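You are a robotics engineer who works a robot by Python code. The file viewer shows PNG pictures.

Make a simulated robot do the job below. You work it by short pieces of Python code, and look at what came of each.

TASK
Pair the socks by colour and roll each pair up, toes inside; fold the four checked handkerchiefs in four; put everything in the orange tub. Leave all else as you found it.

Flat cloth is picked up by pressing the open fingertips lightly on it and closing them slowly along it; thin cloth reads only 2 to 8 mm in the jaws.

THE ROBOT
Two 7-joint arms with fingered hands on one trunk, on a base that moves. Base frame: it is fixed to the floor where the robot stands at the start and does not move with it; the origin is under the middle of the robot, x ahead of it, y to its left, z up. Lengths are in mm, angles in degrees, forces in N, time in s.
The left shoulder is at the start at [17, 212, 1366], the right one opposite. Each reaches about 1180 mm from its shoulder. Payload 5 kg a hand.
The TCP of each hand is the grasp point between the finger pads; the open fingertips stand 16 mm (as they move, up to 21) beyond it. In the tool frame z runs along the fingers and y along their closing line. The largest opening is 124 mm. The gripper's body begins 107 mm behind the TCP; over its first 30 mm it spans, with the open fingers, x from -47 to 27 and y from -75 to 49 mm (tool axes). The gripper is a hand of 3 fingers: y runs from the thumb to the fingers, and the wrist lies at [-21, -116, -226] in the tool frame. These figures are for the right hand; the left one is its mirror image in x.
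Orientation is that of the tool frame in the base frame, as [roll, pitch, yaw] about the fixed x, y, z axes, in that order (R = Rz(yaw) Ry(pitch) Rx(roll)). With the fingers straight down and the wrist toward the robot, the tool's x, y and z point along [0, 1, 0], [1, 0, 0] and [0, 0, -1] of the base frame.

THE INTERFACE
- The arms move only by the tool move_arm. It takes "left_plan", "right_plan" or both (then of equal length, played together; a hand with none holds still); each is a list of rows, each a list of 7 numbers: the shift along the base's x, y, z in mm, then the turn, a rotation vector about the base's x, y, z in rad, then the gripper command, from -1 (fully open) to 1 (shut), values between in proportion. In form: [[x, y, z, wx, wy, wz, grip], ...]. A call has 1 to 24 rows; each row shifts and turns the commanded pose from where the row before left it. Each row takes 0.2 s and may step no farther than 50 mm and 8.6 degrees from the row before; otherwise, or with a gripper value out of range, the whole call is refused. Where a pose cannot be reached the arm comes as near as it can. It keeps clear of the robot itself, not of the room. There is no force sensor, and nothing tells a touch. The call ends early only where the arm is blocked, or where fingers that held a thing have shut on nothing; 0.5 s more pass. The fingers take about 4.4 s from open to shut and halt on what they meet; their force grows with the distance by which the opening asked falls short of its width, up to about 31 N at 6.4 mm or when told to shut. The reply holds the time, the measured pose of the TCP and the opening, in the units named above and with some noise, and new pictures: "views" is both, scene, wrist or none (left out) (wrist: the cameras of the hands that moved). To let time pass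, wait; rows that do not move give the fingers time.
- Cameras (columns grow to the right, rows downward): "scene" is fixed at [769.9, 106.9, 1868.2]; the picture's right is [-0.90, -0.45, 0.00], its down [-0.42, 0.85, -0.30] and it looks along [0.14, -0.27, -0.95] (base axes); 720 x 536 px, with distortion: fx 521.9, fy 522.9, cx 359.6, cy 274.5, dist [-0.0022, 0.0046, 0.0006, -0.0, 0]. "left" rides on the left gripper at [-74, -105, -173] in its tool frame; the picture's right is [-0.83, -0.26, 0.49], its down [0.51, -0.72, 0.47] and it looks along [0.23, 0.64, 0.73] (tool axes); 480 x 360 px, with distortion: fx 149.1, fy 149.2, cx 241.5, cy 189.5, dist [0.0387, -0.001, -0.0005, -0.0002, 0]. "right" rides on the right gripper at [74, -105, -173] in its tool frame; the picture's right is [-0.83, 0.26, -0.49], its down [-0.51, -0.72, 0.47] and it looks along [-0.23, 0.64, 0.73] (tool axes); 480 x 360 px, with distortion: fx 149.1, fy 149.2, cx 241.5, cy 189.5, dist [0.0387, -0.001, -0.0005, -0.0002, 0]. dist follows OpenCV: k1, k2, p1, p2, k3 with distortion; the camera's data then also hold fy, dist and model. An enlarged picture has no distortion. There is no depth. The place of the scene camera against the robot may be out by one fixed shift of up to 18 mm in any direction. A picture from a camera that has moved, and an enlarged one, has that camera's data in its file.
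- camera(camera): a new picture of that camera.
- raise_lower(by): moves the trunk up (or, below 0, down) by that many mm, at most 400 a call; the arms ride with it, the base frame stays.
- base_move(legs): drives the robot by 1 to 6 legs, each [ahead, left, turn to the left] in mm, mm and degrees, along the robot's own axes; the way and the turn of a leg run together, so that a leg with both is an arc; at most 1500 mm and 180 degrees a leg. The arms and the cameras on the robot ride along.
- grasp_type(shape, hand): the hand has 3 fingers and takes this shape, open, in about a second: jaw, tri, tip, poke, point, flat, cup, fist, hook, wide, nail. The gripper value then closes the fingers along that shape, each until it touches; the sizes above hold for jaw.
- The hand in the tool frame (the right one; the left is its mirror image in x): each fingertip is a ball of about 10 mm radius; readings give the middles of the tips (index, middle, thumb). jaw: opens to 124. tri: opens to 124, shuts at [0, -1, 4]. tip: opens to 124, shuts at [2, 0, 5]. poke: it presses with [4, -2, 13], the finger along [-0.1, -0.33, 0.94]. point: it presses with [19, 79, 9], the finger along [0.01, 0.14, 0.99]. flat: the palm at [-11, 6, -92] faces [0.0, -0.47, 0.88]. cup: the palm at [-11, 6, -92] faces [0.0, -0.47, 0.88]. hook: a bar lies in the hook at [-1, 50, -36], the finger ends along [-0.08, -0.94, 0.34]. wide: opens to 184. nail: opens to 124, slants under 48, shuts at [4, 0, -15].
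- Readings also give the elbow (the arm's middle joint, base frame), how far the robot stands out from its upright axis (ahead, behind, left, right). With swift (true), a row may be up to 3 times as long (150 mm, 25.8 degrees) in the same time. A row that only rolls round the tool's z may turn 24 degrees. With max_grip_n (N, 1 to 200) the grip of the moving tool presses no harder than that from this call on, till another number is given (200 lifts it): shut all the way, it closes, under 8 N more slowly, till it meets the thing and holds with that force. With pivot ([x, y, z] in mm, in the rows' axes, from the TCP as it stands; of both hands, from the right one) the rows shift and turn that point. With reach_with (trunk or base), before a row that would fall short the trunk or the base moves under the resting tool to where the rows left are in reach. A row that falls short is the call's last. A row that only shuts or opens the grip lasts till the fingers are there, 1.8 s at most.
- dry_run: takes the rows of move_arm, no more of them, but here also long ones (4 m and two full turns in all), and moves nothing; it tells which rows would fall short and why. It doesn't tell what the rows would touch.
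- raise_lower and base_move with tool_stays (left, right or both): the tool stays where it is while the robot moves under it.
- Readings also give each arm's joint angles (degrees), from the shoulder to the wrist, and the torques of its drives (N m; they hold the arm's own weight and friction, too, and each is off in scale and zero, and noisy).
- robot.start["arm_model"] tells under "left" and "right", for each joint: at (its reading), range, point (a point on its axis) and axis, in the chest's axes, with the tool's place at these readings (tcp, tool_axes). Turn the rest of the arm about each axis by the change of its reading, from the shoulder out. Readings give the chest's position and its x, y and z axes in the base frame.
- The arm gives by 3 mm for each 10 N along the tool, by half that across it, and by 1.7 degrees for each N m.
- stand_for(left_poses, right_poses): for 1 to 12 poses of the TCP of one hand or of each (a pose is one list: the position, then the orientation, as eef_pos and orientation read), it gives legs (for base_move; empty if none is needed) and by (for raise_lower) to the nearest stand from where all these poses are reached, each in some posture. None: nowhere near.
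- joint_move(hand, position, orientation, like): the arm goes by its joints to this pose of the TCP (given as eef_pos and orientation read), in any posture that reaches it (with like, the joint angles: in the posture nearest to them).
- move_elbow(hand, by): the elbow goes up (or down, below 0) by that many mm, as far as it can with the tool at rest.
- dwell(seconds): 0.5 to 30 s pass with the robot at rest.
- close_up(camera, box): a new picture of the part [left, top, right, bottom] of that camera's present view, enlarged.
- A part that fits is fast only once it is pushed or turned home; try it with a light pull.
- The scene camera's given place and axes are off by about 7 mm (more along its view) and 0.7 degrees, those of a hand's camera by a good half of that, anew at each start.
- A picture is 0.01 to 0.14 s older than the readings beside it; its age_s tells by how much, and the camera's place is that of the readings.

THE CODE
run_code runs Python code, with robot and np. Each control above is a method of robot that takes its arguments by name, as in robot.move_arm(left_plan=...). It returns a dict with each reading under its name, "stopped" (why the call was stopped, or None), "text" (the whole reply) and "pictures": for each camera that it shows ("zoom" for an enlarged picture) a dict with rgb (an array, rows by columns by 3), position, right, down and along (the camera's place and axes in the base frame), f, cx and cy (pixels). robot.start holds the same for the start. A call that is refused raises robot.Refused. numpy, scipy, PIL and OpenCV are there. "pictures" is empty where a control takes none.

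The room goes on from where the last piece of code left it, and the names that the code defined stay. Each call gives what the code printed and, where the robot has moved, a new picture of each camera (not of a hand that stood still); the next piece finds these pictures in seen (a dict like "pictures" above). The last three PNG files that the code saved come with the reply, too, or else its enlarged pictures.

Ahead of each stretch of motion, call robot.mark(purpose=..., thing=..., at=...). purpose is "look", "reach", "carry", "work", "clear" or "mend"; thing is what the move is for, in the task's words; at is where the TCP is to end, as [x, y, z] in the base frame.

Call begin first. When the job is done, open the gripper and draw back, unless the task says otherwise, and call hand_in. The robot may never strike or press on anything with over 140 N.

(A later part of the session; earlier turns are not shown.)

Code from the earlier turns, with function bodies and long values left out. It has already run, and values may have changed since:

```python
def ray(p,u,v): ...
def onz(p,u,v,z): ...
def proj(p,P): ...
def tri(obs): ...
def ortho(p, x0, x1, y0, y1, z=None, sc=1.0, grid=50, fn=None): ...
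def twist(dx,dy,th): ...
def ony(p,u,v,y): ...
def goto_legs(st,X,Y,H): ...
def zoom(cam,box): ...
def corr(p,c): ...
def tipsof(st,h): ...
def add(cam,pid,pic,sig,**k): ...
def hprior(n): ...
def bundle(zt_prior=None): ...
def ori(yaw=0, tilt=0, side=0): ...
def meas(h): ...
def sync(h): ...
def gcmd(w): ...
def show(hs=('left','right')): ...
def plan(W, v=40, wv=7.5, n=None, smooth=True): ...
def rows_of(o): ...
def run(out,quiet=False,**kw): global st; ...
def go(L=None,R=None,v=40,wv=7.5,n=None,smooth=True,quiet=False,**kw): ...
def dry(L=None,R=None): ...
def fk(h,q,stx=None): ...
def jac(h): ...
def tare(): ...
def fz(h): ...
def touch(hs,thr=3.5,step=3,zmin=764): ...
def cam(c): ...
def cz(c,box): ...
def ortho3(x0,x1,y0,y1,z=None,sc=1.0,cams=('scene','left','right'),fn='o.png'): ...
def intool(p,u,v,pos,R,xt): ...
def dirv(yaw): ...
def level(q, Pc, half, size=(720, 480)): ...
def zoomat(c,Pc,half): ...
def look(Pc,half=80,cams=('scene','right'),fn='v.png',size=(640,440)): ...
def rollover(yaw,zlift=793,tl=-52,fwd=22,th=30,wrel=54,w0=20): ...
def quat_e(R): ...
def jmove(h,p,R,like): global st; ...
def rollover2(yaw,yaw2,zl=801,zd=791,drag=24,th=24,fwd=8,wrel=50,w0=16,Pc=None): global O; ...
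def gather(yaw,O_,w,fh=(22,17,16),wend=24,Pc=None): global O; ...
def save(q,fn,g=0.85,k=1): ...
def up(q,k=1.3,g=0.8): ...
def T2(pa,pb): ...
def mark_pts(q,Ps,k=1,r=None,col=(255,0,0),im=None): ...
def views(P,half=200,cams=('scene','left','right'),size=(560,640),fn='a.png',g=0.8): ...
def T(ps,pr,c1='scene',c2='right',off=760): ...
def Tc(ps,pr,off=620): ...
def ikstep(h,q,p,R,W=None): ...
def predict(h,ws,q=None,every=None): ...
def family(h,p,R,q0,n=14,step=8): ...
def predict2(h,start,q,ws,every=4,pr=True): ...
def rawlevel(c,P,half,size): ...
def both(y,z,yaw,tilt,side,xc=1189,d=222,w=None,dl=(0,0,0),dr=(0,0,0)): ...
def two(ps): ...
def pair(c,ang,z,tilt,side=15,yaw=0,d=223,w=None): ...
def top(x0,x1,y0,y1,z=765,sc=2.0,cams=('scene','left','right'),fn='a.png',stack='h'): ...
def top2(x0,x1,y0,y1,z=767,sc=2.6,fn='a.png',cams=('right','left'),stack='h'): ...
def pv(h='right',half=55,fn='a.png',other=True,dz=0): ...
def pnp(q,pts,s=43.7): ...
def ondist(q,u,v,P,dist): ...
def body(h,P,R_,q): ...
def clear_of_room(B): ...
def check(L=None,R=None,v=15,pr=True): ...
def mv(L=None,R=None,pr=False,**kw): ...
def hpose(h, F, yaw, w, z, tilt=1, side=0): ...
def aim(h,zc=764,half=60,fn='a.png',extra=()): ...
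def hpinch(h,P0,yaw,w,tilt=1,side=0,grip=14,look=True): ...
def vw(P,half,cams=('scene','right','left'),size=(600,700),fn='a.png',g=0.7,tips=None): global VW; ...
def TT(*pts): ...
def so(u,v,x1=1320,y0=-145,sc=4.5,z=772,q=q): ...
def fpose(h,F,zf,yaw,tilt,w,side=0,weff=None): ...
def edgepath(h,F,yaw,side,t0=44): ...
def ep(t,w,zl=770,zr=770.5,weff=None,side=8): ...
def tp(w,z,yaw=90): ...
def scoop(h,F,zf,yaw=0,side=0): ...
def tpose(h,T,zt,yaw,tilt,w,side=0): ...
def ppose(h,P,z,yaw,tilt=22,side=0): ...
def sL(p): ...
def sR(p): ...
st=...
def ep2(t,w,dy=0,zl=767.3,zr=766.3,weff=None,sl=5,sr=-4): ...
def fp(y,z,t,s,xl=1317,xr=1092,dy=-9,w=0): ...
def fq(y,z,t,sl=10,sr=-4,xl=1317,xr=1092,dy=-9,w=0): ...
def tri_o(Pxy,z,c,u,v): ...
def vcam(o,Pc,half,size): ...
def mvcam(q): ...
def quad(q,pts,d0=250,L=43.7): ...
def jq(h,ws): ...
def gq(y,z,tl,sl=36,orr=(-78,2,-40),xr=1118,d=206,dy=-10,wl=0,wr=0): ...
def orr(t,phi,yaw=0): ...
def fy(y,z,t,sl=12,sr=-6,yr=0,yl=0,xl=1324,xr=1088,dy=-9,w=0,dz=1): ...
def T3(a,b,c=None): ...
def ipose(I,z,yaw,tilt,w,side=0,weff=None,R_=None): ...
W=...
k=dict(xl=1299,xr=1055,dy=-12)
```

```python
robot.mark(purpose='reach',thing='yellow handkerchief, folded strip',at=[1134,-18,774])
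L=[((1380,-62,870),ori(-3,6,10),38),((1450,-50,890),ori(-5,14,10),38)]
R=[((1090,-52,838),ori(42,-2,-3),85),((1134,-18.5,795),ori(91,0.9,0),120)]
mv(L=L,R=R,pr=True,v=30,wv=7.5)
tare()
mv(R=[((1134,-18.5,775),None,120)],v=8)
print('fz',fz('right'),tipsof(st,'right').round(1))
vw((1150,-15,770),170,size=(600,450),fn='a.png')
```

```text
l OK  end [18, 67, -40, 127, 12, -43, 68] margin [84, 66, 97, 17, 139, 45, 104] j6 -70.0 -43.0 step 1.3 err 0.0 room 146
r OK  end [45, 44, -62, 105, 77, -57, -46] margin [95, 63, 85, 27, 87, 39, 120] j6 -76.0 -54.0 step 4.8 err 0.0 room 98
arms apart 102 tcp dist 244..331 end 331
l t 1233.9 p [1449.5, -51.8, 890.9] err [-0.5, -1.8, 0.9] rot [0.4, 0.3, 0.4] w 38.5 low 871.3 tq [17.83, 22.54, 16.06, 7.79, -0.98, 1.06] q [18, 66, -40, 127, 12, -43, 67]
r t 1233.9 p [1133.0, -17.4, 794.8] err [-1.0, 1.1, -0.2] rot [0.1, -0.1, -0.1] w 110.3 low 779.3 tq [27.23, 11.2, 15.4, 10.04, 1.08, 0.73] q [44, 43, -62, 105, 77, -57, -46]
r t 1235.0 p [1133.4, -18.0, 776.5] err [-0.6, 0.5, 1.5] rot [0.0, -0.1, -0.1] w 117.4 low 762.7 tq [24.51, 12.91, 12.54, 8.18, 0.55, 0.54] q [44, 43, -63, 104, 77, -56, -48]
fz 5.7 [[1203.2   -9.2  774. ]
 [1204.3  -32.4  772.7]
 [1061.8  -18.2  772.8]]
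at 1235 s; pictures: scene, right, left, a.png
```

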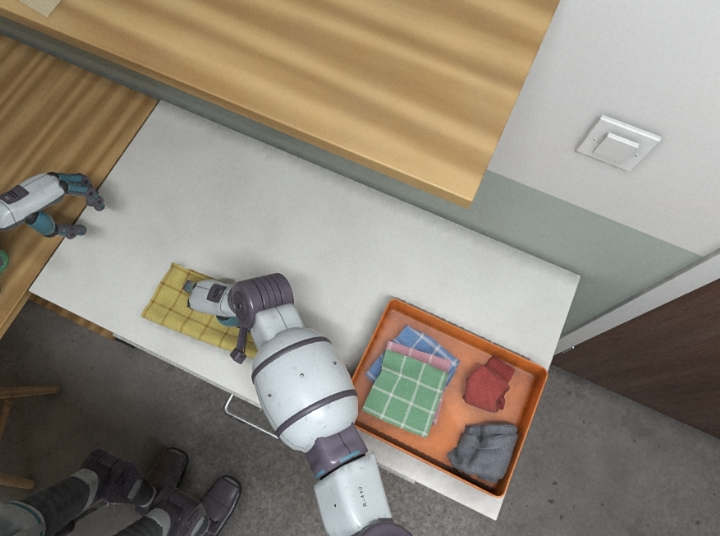

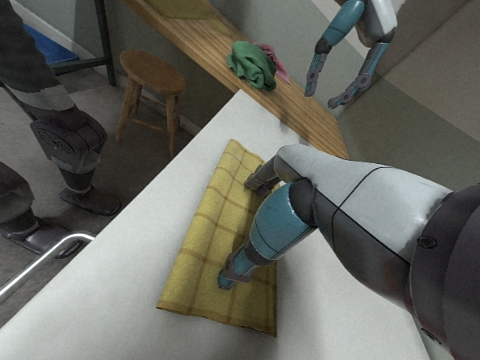

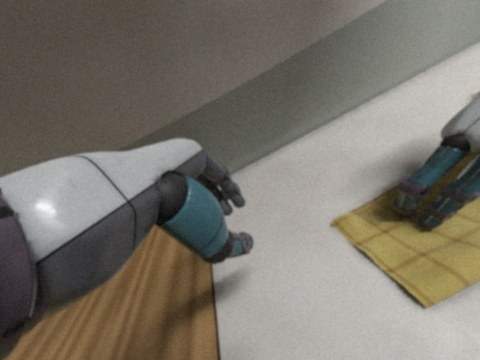

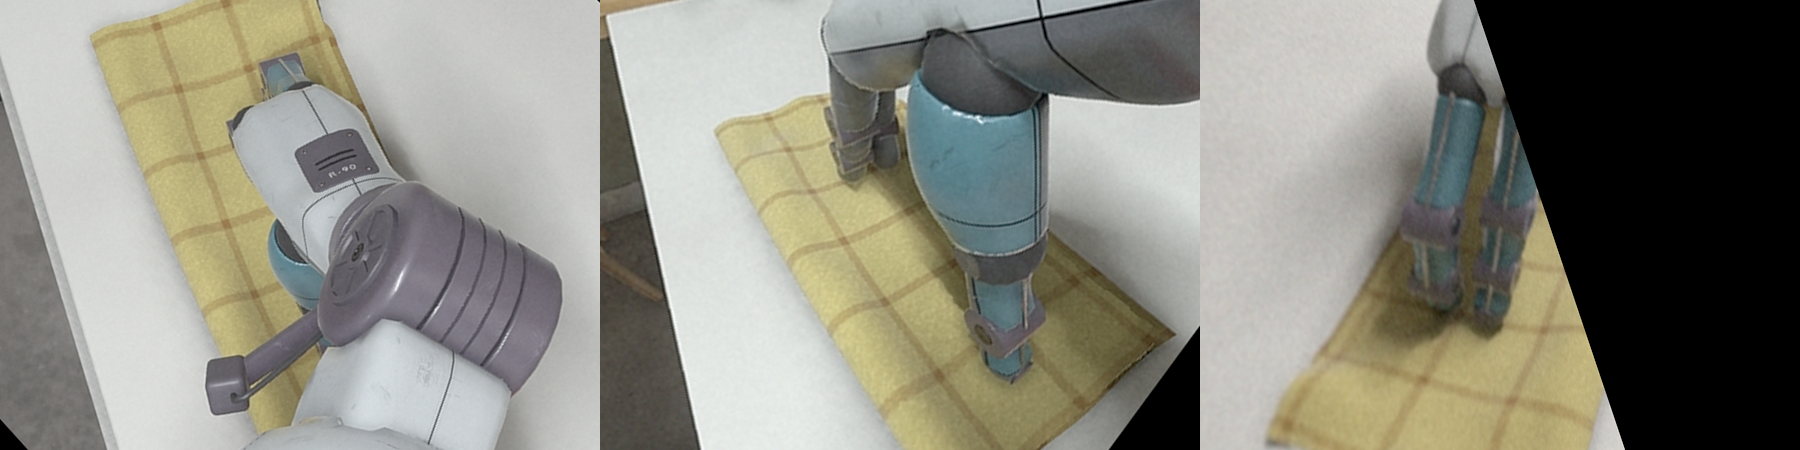

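```python
robot.mark(purpose='work',thing='yellow handkerchief, folded strip',at=[1174,22,772])
mv(R=[((1154,-2,773.4),ori(44,0.9,0),120),((1174,22,771.7),ori(-4,0.9,0),120)],pr=True,v=10,wv=5)
print(tipsof(st,'right').round(1))
top2(1070,1290,-170,170,z=766,sc=2.3,cams=('right','scene','left'))
```

```text
r OK  end [12, 22, -44, 120, -13, -82, 53] margin [78, 45, 84, 24, 87, 33, 119] j6 -82.0 -50.0 step 5.7 err 0.0 room 75
arms apart 143
r t 1239.5 p [1173.2, 22.1, 773.7] err [-0.8, 0.1, 2.0] rot [-0.5, -0.3, 0.2] w 112.3 low 759.3 tq [9.88, 3.64, 4.27, 11.76, 0.15, 0.09] q [11, 21, -44, 120, -14, -82, 52]
[[1176.3  -48.2  771.7]
 [1153.1  -47.4  770.3]
 [1178.7   87.9  769.3]]
at 1242 s; pictures: scene, right, a.png
```

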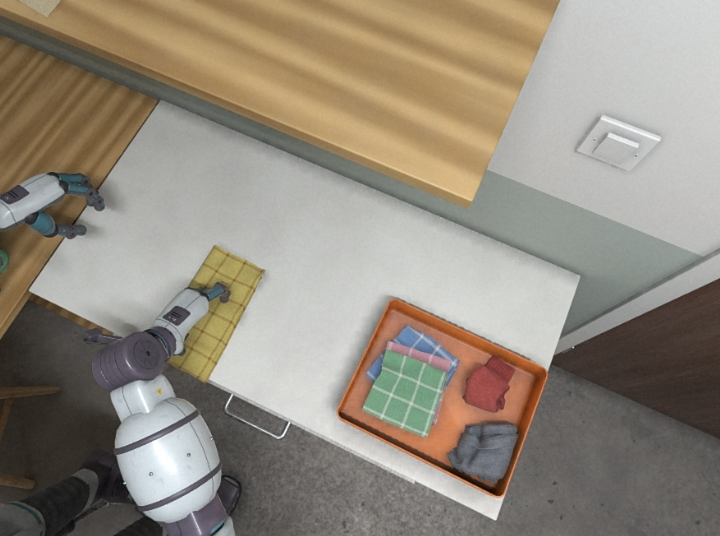

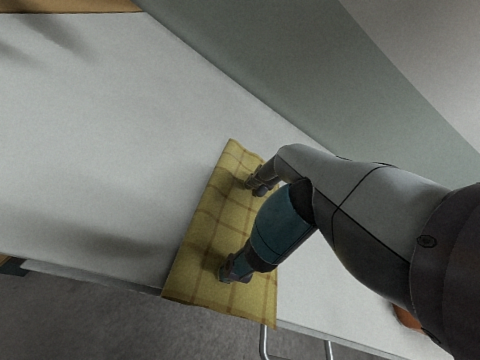

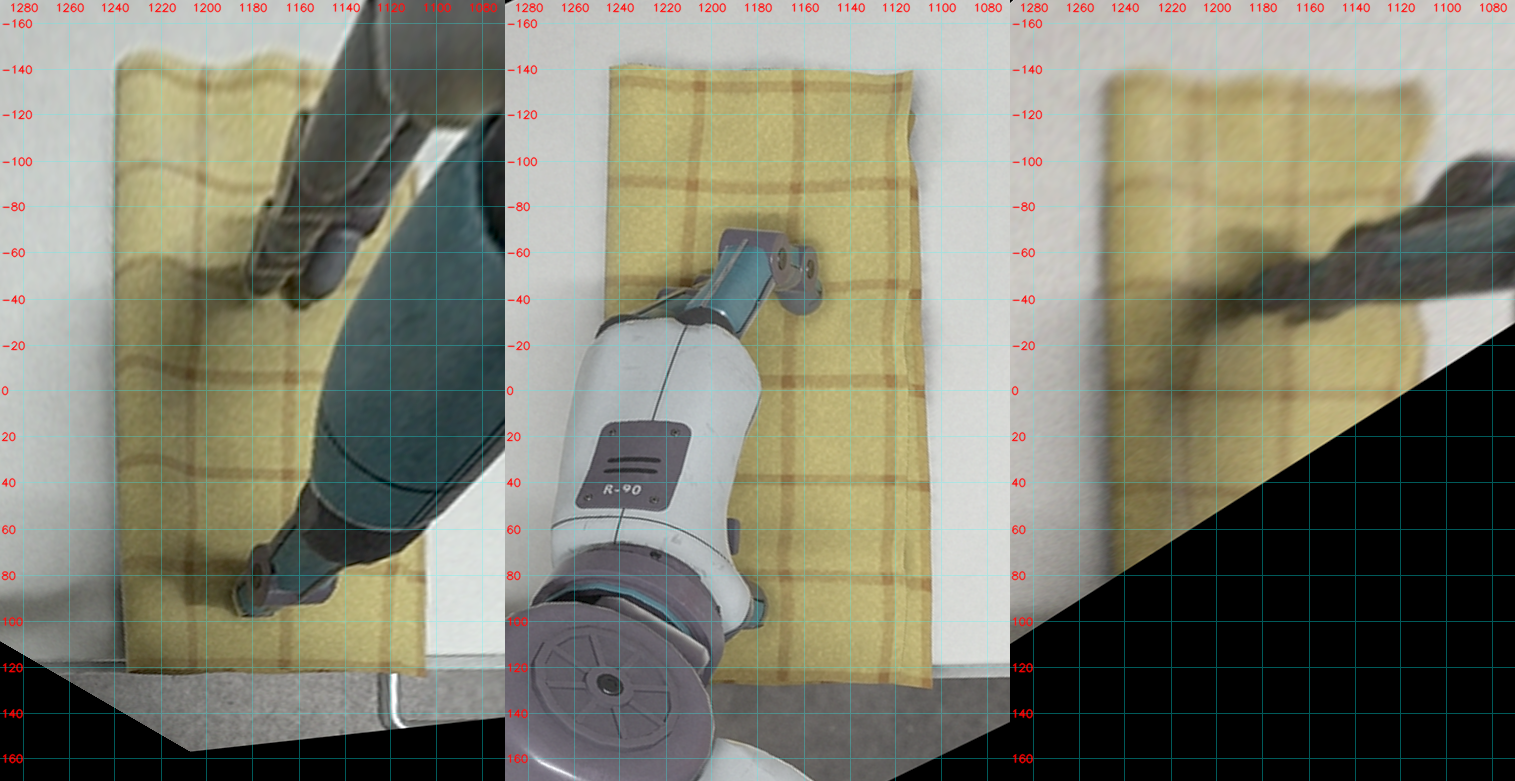

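```python
mv(R=[((1174,35.5,771.7),ori(-4,0.9,0),120)],v=5)
hov=fpose('right',(1172,106),784,0,48,38); print(hov[0])
robot.mark(purpose='reach',thing='yellow handkerchief, near end',at=[float(a) for a in hov[0].round()])
mv(R=[((1174,38,795),ori(-4,4,0),112),((1175,95,806),ori(-2,28,0),70),hov],pr=True,v=25,wv=6,n=[2,5,5])
top2(1070,1290,-150,170,z=766,sc=2.3,cams=('scene',),fn='b.png')
vw((1172,122,765),80,size=(600,450),fn='a.png',tips='right')
```

```text
r t 1245.9 p [1173.4, 35.5, 773.5] err [-0.6, 0.0, 1.8] rot [-0.4, -0.3, 0.1] w 110.3 low 759.1 tq [8.01, 4.75, 4.54, 12.59, -0.12, 0.19] q [10, 22, -44, 122, -15, -82, 52]
[1176.3         129.45507701  765.42288068]
r OK  end [-7, 29, -58, 113, -90, -62, 99] margin [59, 44, 89, 17, 74, 32, 73] j6 -83.0 -61.0 step 6.3 err 0.0 room 86
arms apart 140
r t 1249.0 p [1175.3, 130.3, 765.0] err [-1.0, 0.8, -0.4] rot [-0.1, -0.1, 0.3] w 41.2 low 729.2 tq [-1.16, 5.42, 1.48, 15.87, -1.31, -0.21] q [-6, 30, -58, 113, -90, -62, 100]
at 1249 s; pictures: scene, right, b.png, a.png
```

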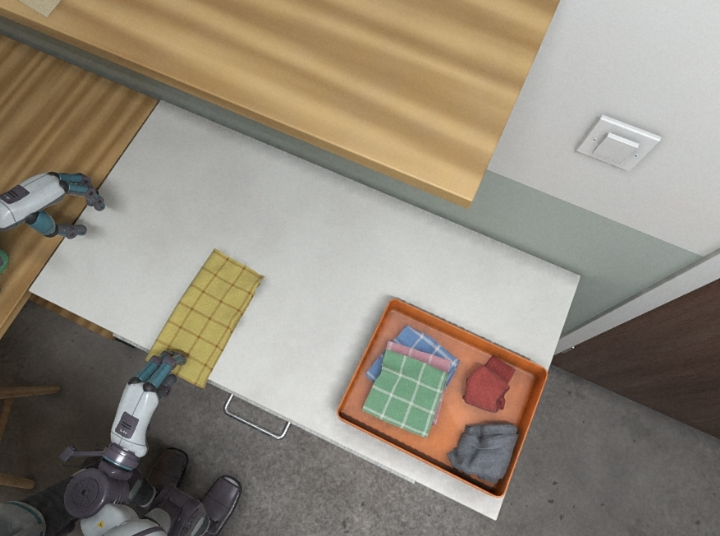

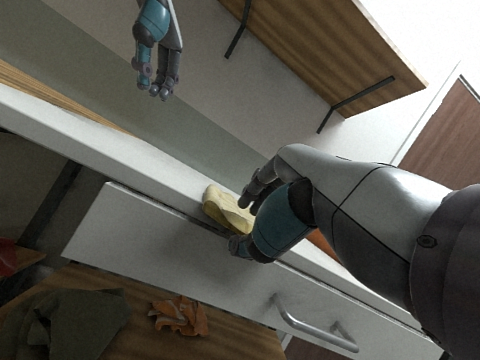

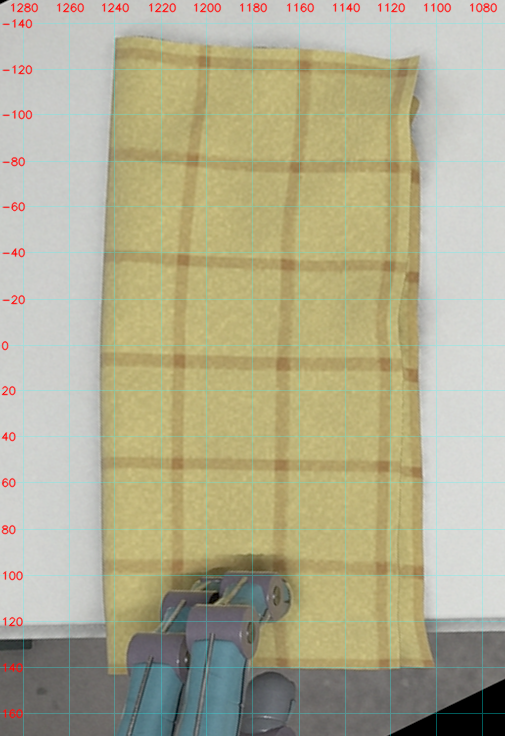

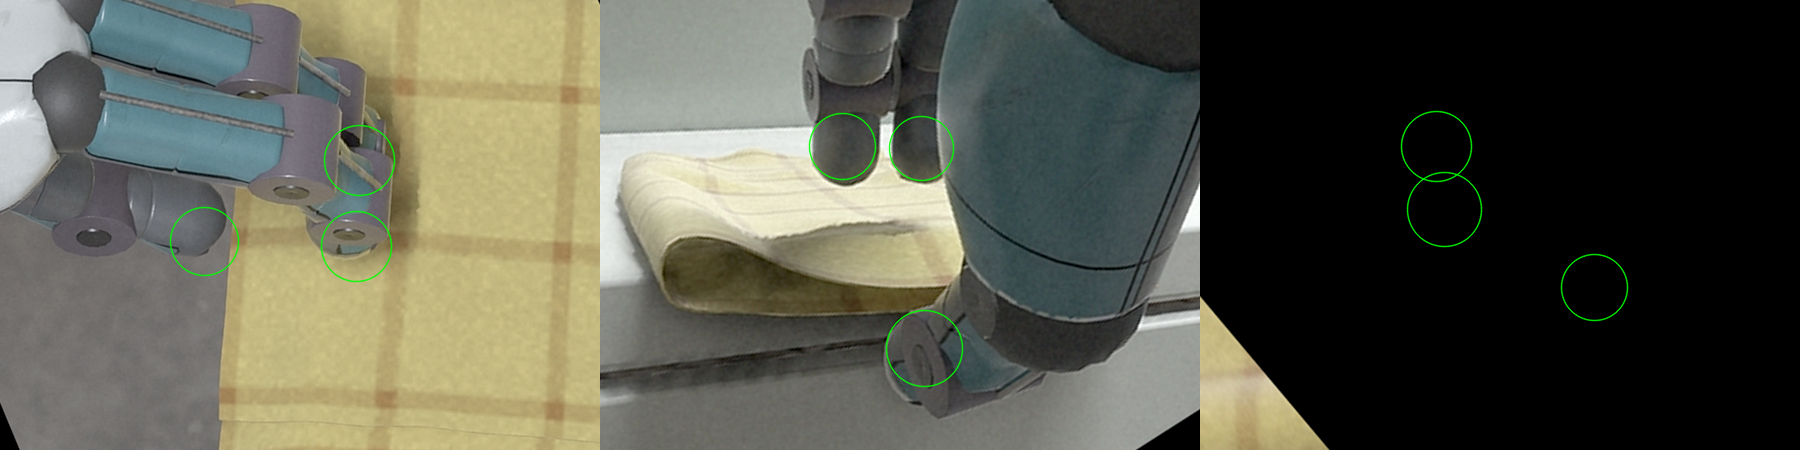

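```python
tare()
pp=fpose('right',(1172,108),767,0,48,38)
mv(R=[pp],v=6)
print('fz',fz('right'))
vw((1172,122,765),60,cams=('scene','right'),size=(600,450),fn='a.png',tips='right')
```

```text
r t 1250.1 p [1174.8, 132.8, 748.6] err [-1.5, 1.3, 0.2] rot [-0.2, -0.1, 0.3] w 39.8 low 713.7 tq [-0.87, 6.63, 2.39, 13.91, -0.53, -0.14] q [-4, 31, -62, 110, -89, -65, 102]
fz 3.0
at 1250 s; pictures: scene, right, a.png
```

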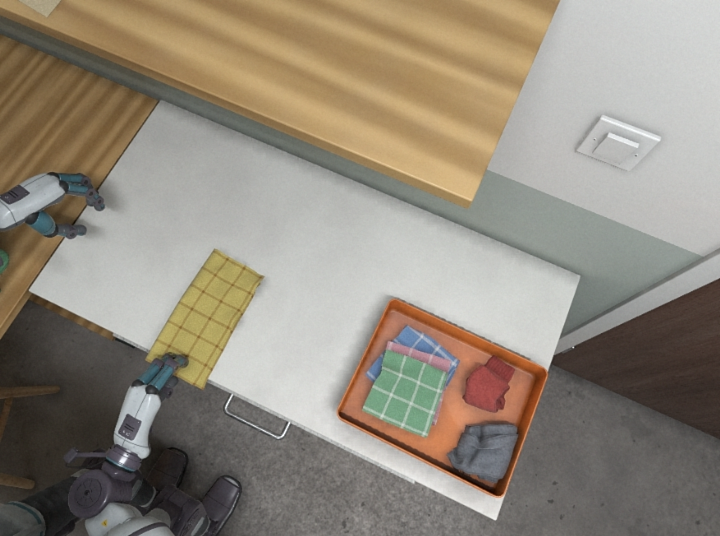

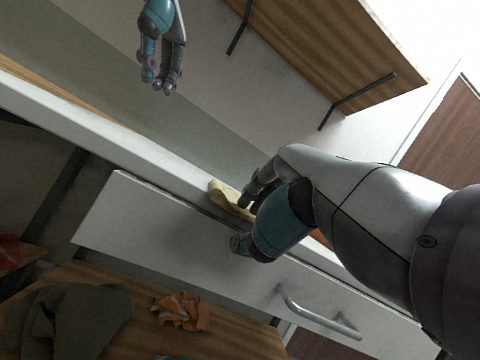

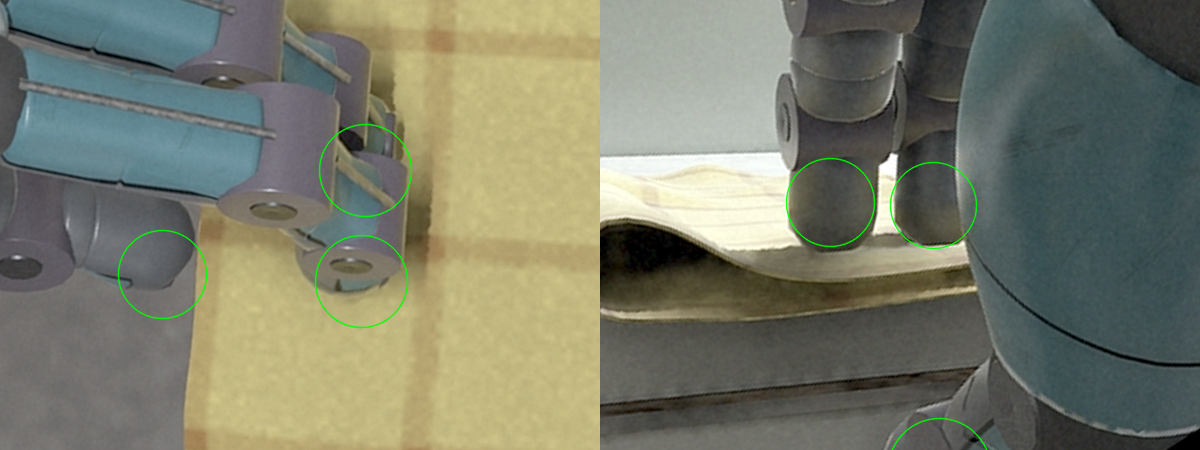

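```python
go(R=scoop('right',(1172,108),767),n=[4,3,3,3],max_grip_n=15)
print(st['right_fingertips'])
vw((1172,122,768),70,cams=('scene','right'),size=(700,500),fn='a.png')
```

```text
r t 1253.2 p [1175.4, 124.0, 762.5] err [-0.9, 1.7, -0.1] rot [-0.2, -0.1, 0.2] w 0.0 low 744.3 tq [0.55, 6.91, 2.66, 13.88, -0.94, -0.46] q [0, 32, -66, 109, -93, -70, 105]
[[7.7, 12.9, 4.2], [-16.2, 12.3, 7.5], [-0.5, -7.5, 3.6]]
at 1253 s; pictures: scene, right, a.png
```

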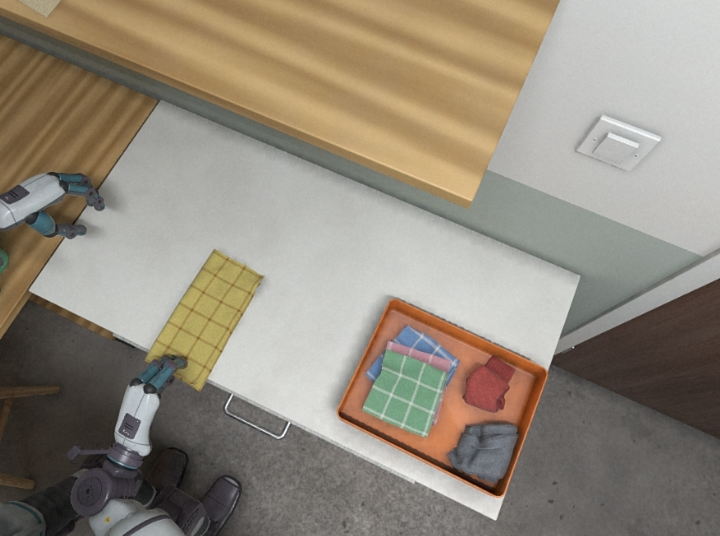

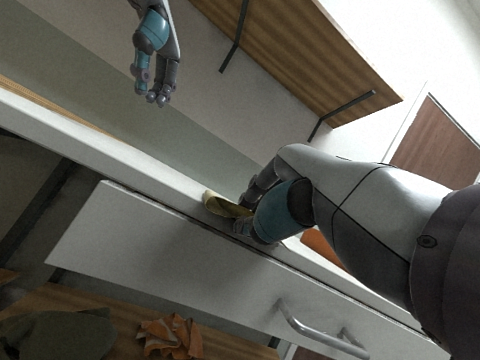

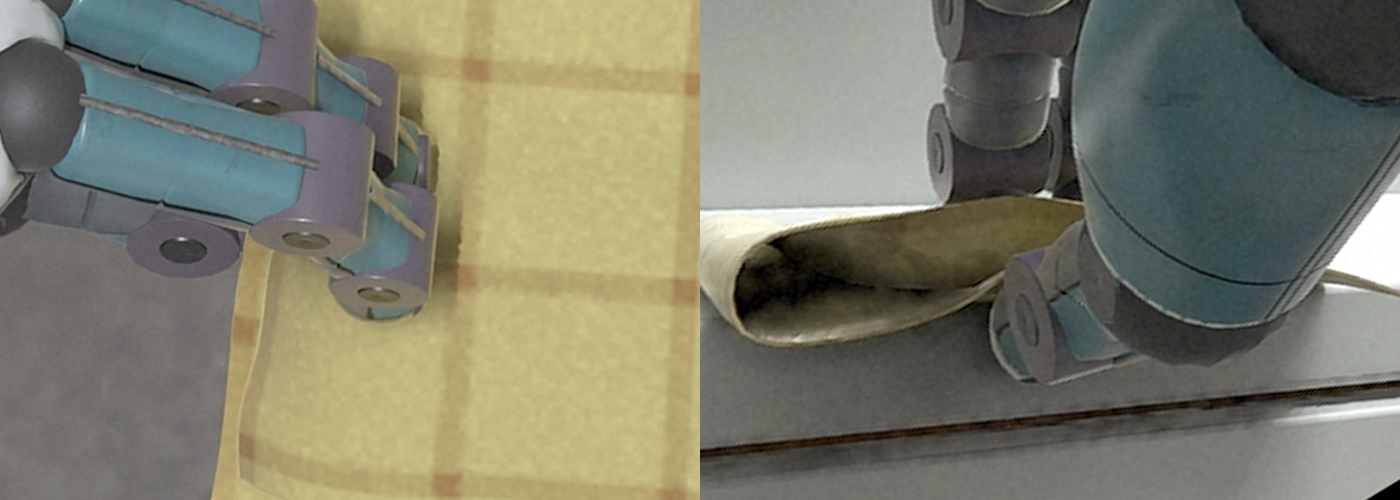

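```python
robot.mark(purpose='work',thing='yellow handkerchief, second fold',at=[1171,-92,793])
R=[((1176,119,780),ori(0,36,0),0),((1175.5,96,812),ori(0,12,0),0),((1174.5,54,836),ori(0,-2,0),0),((1173.5,10,842),ori(0,-12,0),0),((1172.5,-44,825),ori(0,-20,0),0),((1171.5,-84,794),ori(0,-26,0),0)]
mv(R=R,pr=True,v=18,wv=6)
top2(1070,1290,-170,60,z=772,sc=2.7,cams=('right','scene','left'))
vw((1172,-70,780),110,size=(600,450),fn='b.png')
```

```text
r OK  end [33, 15, -37, 99, 19, -99, 39] margin [65, 38, 81, 13, 72, 15, 68] j6 -100.0 -66.0 step 6.7 err 0.0 room 77
arms apart 122
r t 1257.9 p [1170.9, -83.1, 792.9] err [-0.6, 0.9, -1.1] rot [-0.1, -0.4, -0.0] w 0.0 low 773.1 tq [27.7, 1.79, 9.17, 14.27, -0.03, 0.59] q [33, 16, -38, 99, 20, -98, 39]
at 1258 s; pictures: scene, right, a.png, b.png
```

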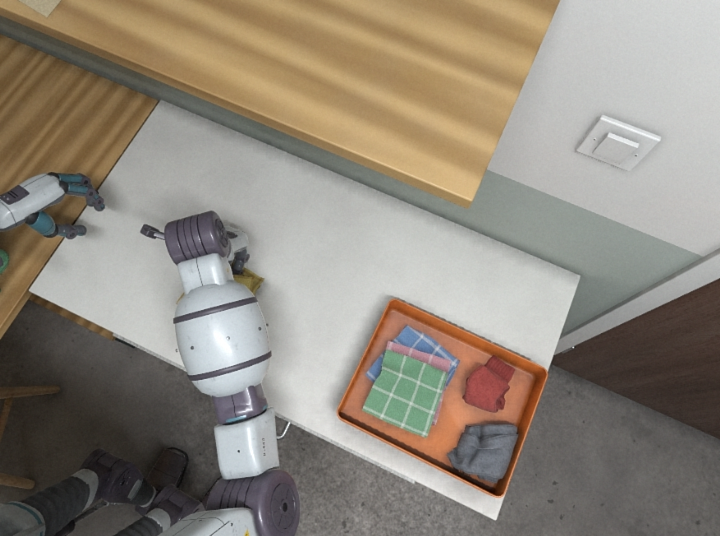

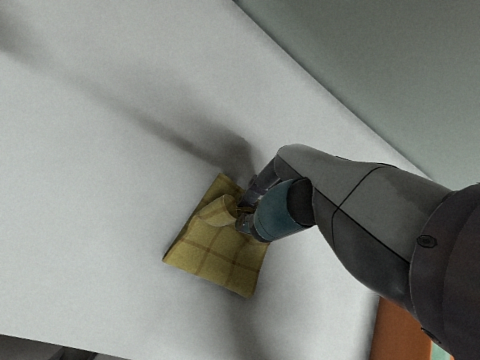

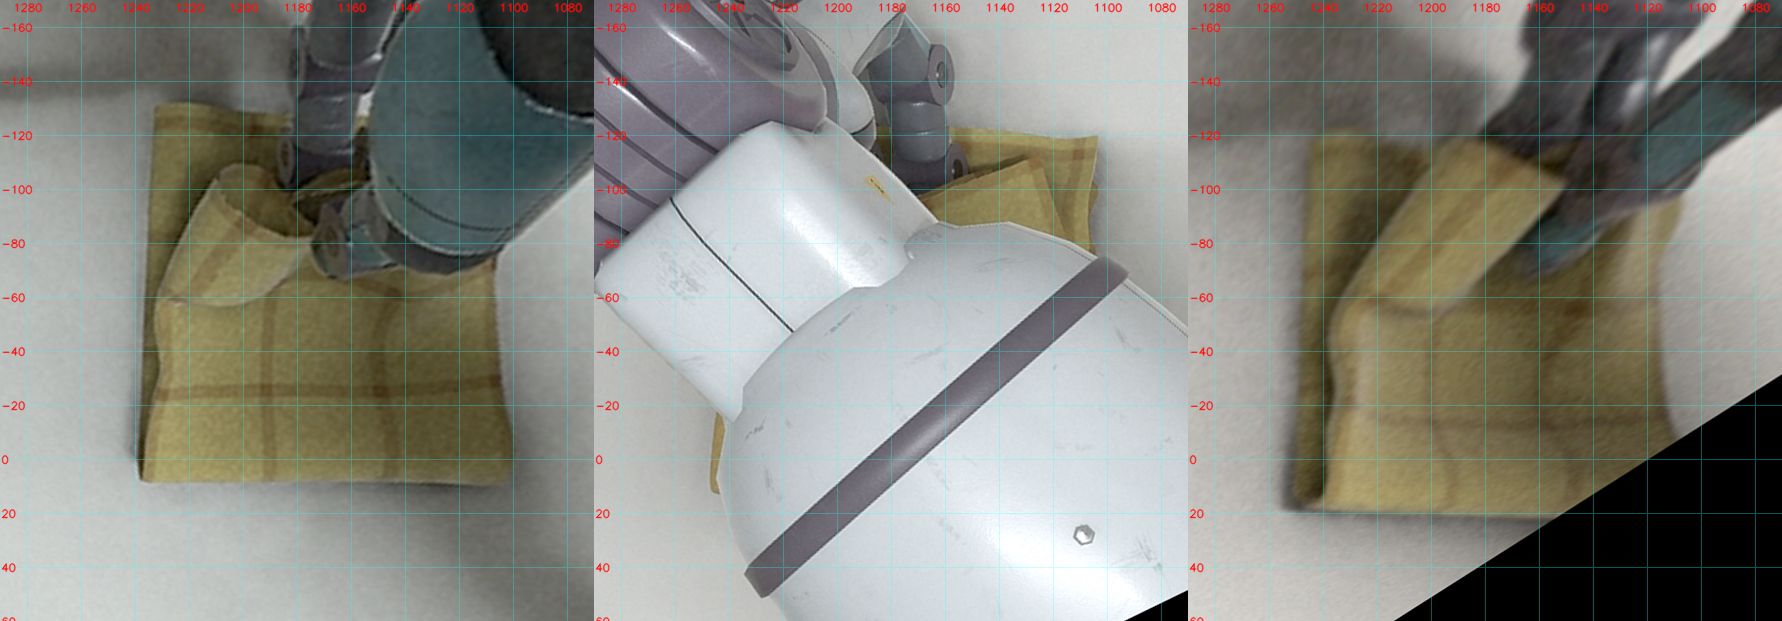

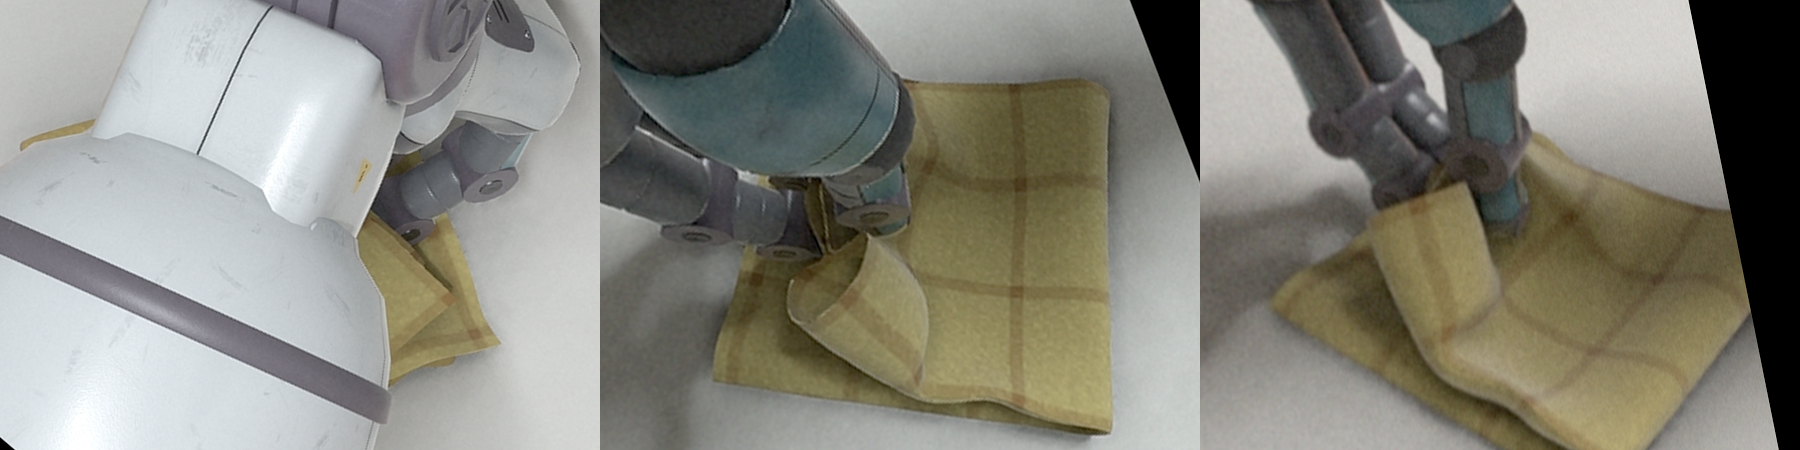

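```python
mv(R=[((1174.5,-97,792),ori(0,-31,0),0)],v=6,wv=3,pr=True)
top2(1070,1290,-170,60,z=772,sc=2.7,cams=('right','scene','left'))
```

```text
r OK  end [36, 13, -37, 93, 23, -101, 38] margin [99, 36, 109, 45, 141, 14, 132] j6 -101.0 -99.0 step 2.9 err 0.0 room 69
arms apart 158
r t 1259.0 p [1174.1, -96.1, 790.8] err [-0.4, 0.9, -1.2] rot [-0.1, 0.0, -0.0] w 0.0 low 770.2 tq [30.35, 1.2, 8.6, 14.19, 0.08, 0.49] q [36, 14, -37, 94, 23, -101, 38]
at 1261 s; pictures: scene, right, a.png
```

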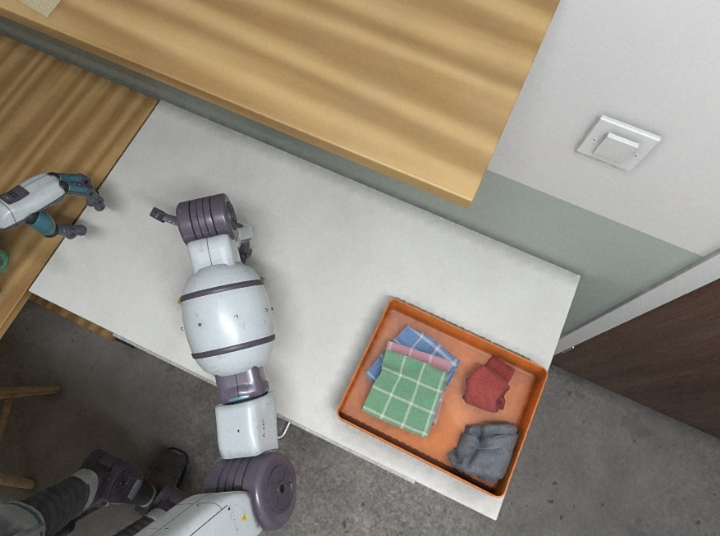

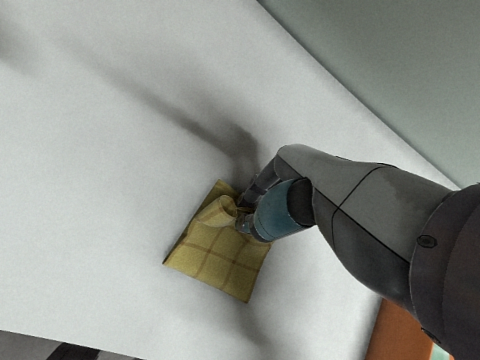

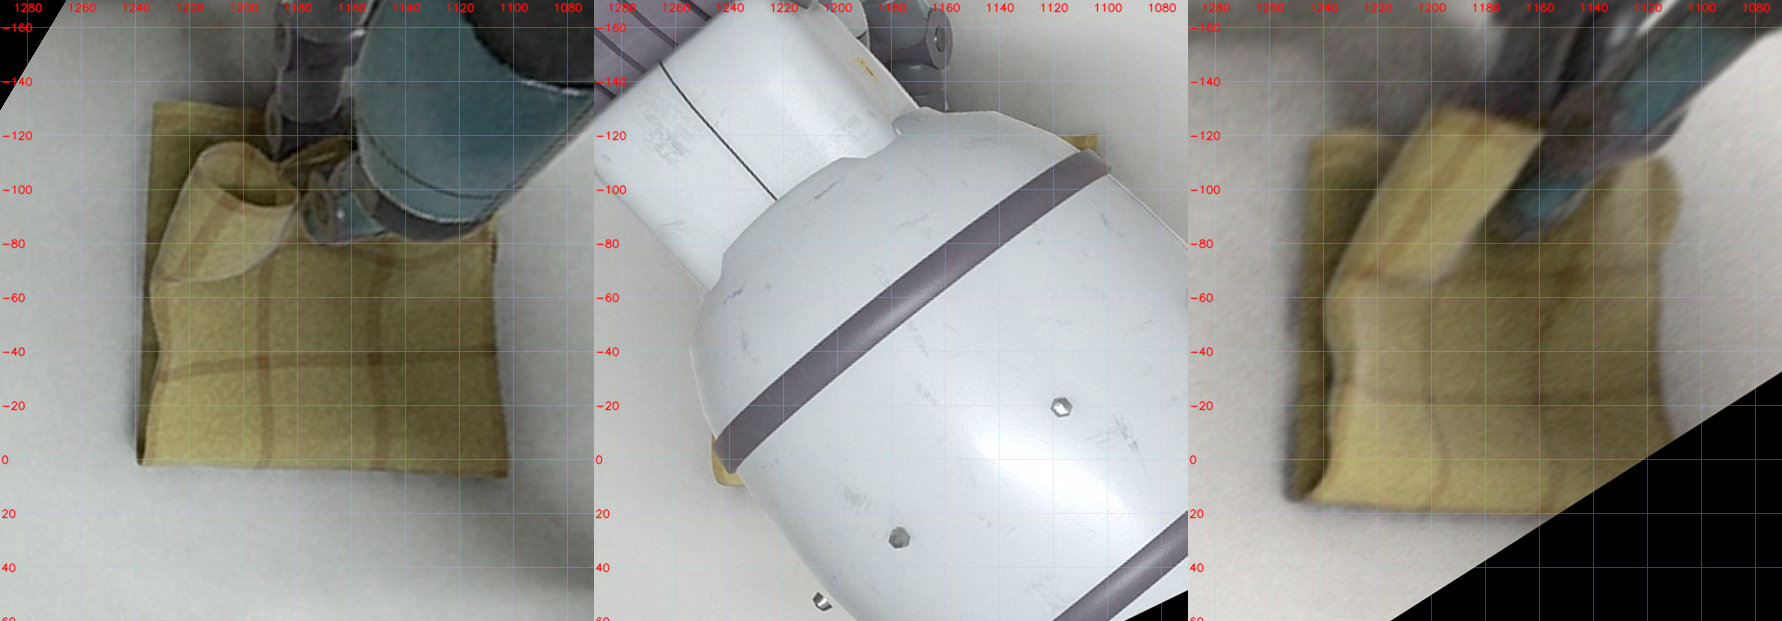

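```python
robot.mark(purpose='clear',thing='yellow handkerchief',at=[1175,-120,835])
mv(R=[((1175,-111,800),ori(0,-20,0),26),((1175,-120,835),ori(0,-6,0),38)],n=[5,3],v=20)
top2(1070,1290,-170,60,z=772,sc=2.7,cams=('right','scene','left'))
vw((1172,-70,780),110,size=(600,450),fn='b.png')
```

```text
r t 1263.8 p [1173.5, -118.5, 834.2] err [-1.5, 1.5, -0.8] rot [-0.2, -0.2, -0.0] w 32.4 low 816.0 tq [26.21, 1.61, 9.11, 13.75, -0.32, 1.03] q [31, 18, -40, 108, 7, -88, 43]
at 1264 s; pictures: scene, right, a.png, b.png
```

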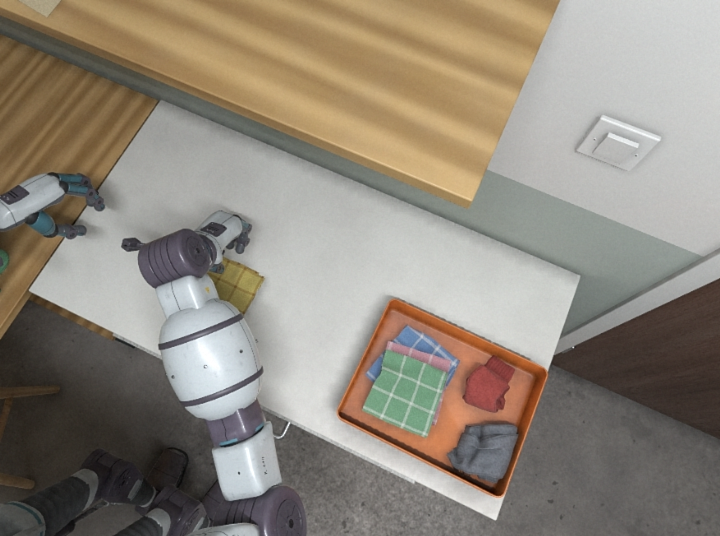

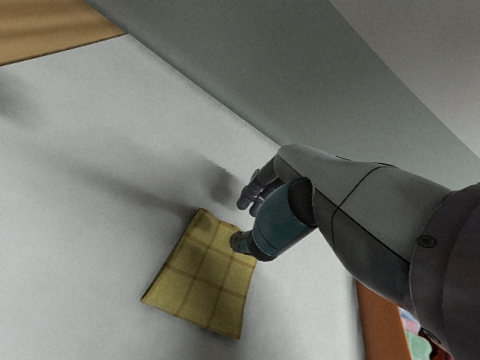

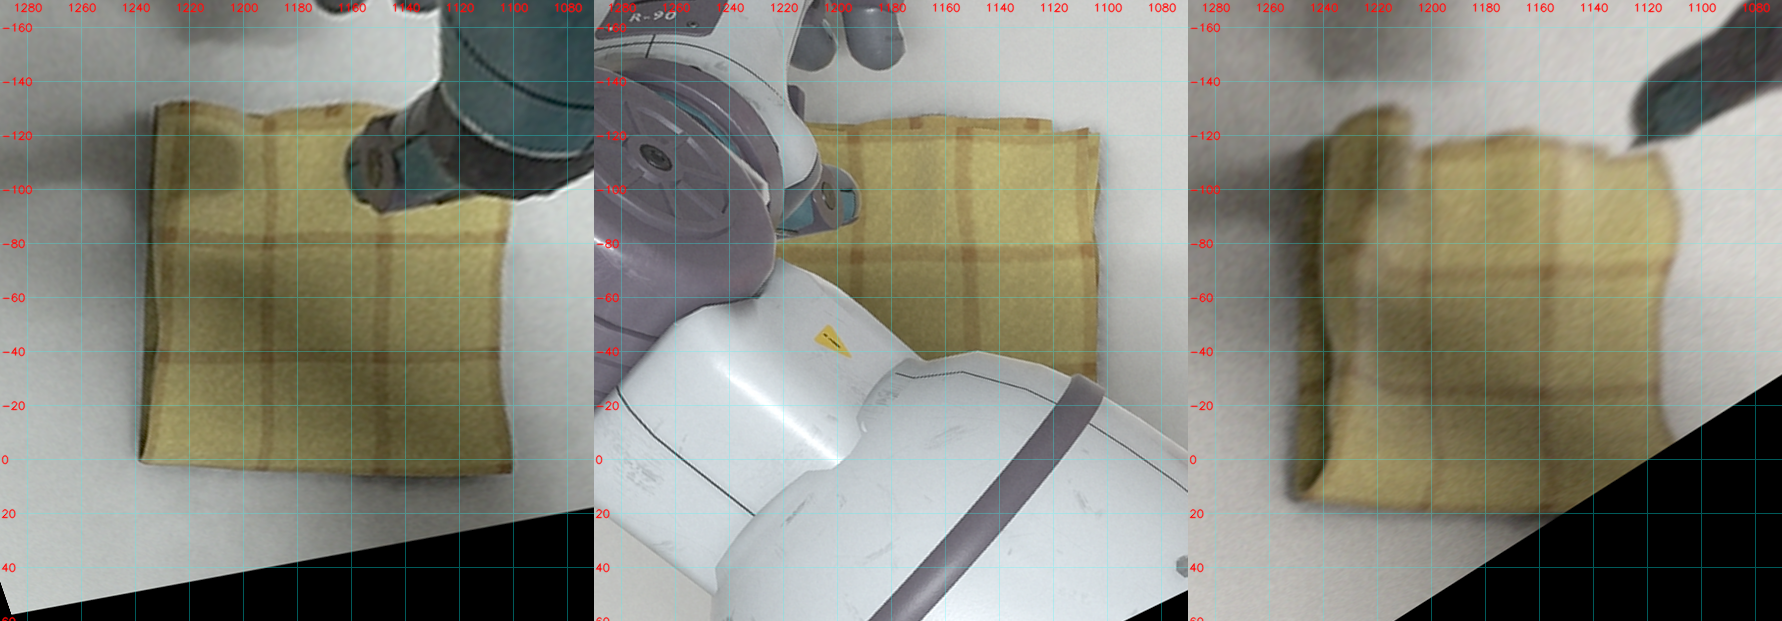

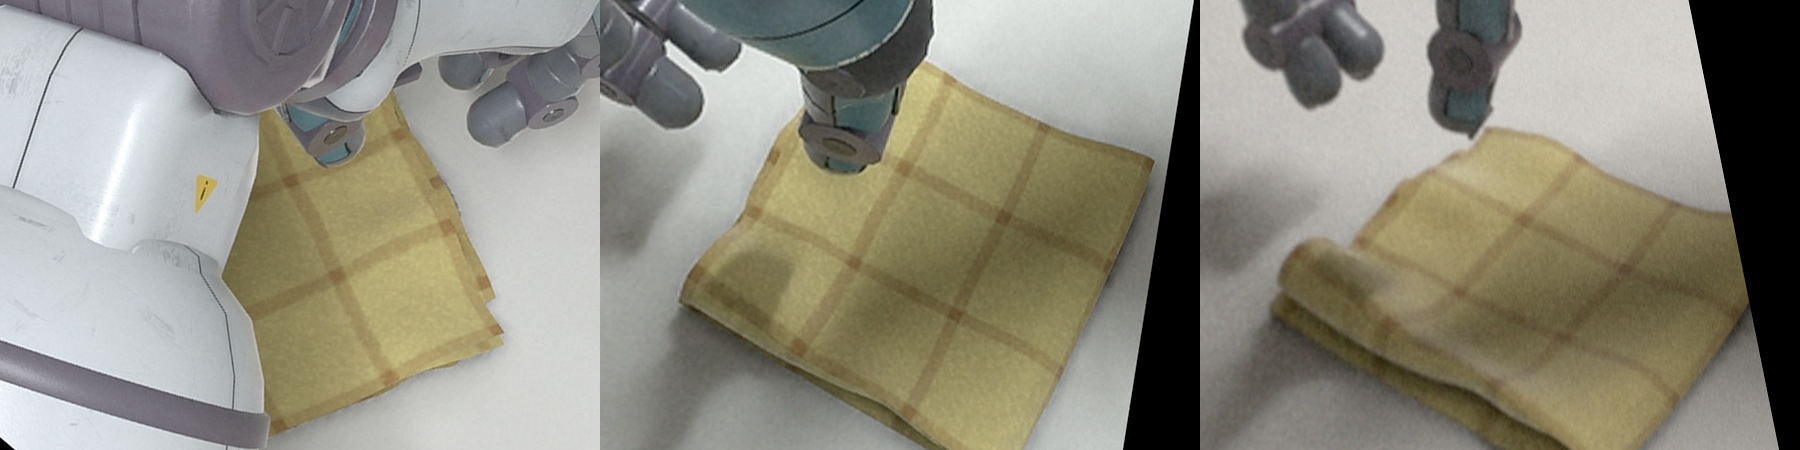

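```python
p0=fpose('right',(1170,-39),796,0,-3,38); p1=fpose('right',(1170,-39),769.6,0,-3,38); print(p1[0])
robot.mark(purpose='reach',thing='yellow handkerchief, folded packet',at=[float(a) for a in p1[0].round()])
mv(R=[((1175,-60,828),ori(0,-4,0),38),p0],v=25)
tare()
mv(R=[p1],v=9)
print('fz',fz('right'),tipsof(st,'right').round(1))
vw((1170,-30,772),90,size=(600,450),fn='a.png')
```

```text
[1174.3          -9.80210851  776.13705838]
r t 1265.6 p [1173.2, -8.4, 801.6] err [-1.1, 1.4, -0.9] rot [-0.1, -0.6, -0.0] w 36.0 low 785.1 tq [18.18, 3.9, 8.57, 15.03, -0.42, 0.91] q [19, 23, -44, 120, -2, -86, 49]
r t 1266.6 p [1173.8, -8.9, 777.6] err [-0.5, 0.9, 1.5] rot [-0.4, -0.6, -0.0] w 36.2 low 761.0 tq [13.11, 5.49, 6.24, 12.14, -0.07, 0.31] q [18, 23, -44, 117, -3, -82, 50]
fz 7.5 [[1182.8  -36.9  771.7]
 [1157.7  -37.3  771. ]
 [1172.9   20.5  774.2]]
at 1267 s; pictures: scene, right, a.png
```

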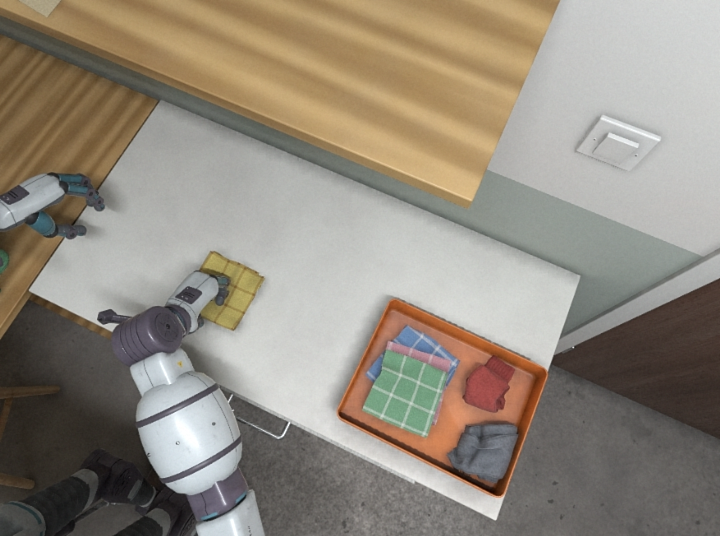

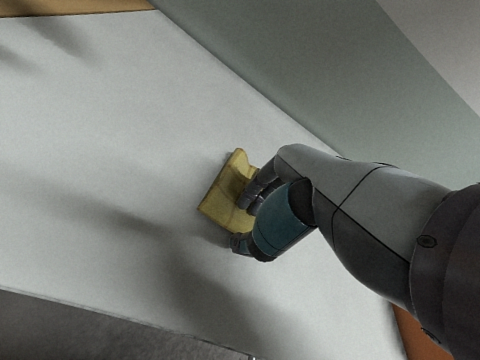

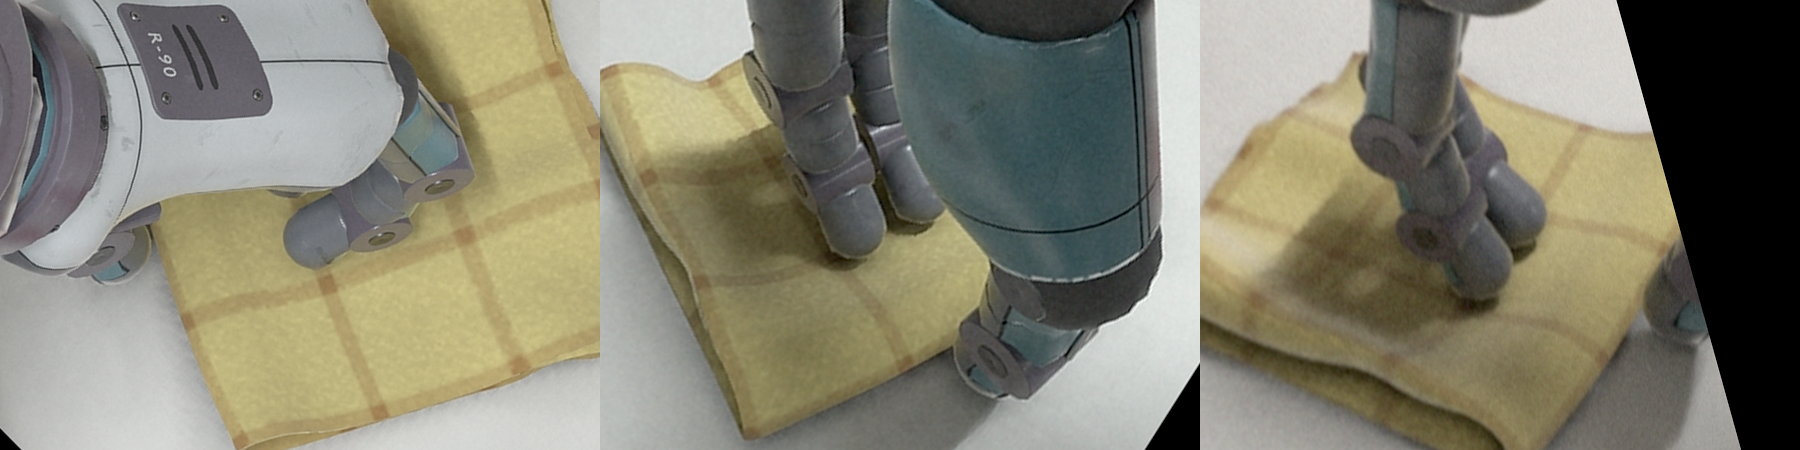

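```python
x=1170
R=[fpose('right',(x,15),768.8,0,-3,38),fpose('right',(x,68),767.8,0,-3,38),fpose('right',(x,90),767.8,0,24,38,1),fpose('right',(x,109),767,0,49,38,1.5)]
robot.mark(purpose='work',thing='yellow handkerchief, folded packet',at=[float(a) for a in R[-1][0].round()])
mv(R=R,v=12,wv=5,pr=True)
print(tipsof(st,'right').round(1))
top2(1070,1290,-30,180,z=770,sc=2.7,cams=('scene',),fn='b.png')
vw((1170,122,765),80,cams=('scene','right'),size=(700,500),fn='a.png')
```

```text
r OK  end [-4, 29, -61, 109, -91, -66, 101] margin [61, 46, 86, 17, 73, 30, 71] j6 -85.0 -63.0 step 6.2 err 0.0 room 54
arms apart 143
r t 1272.0 p [1173.6, 133.5, 749.4] err [-0.8, 1.5, 1.5] rot [-0.7, 0.0, 0.1] w 34.9 low 714.1 tq [-1.83, 6.44, 1.19, 12.39, 0.37, 0.09] q [-2, 30, -64, 109, -90, -68, 102]
[[1181.3  108.9  767.9]
 [1157.9  111.7  769.2]
 [1172.5  148.8  724.1]]
at 1273 s; pictures: scene, right, b.png, a.png
```

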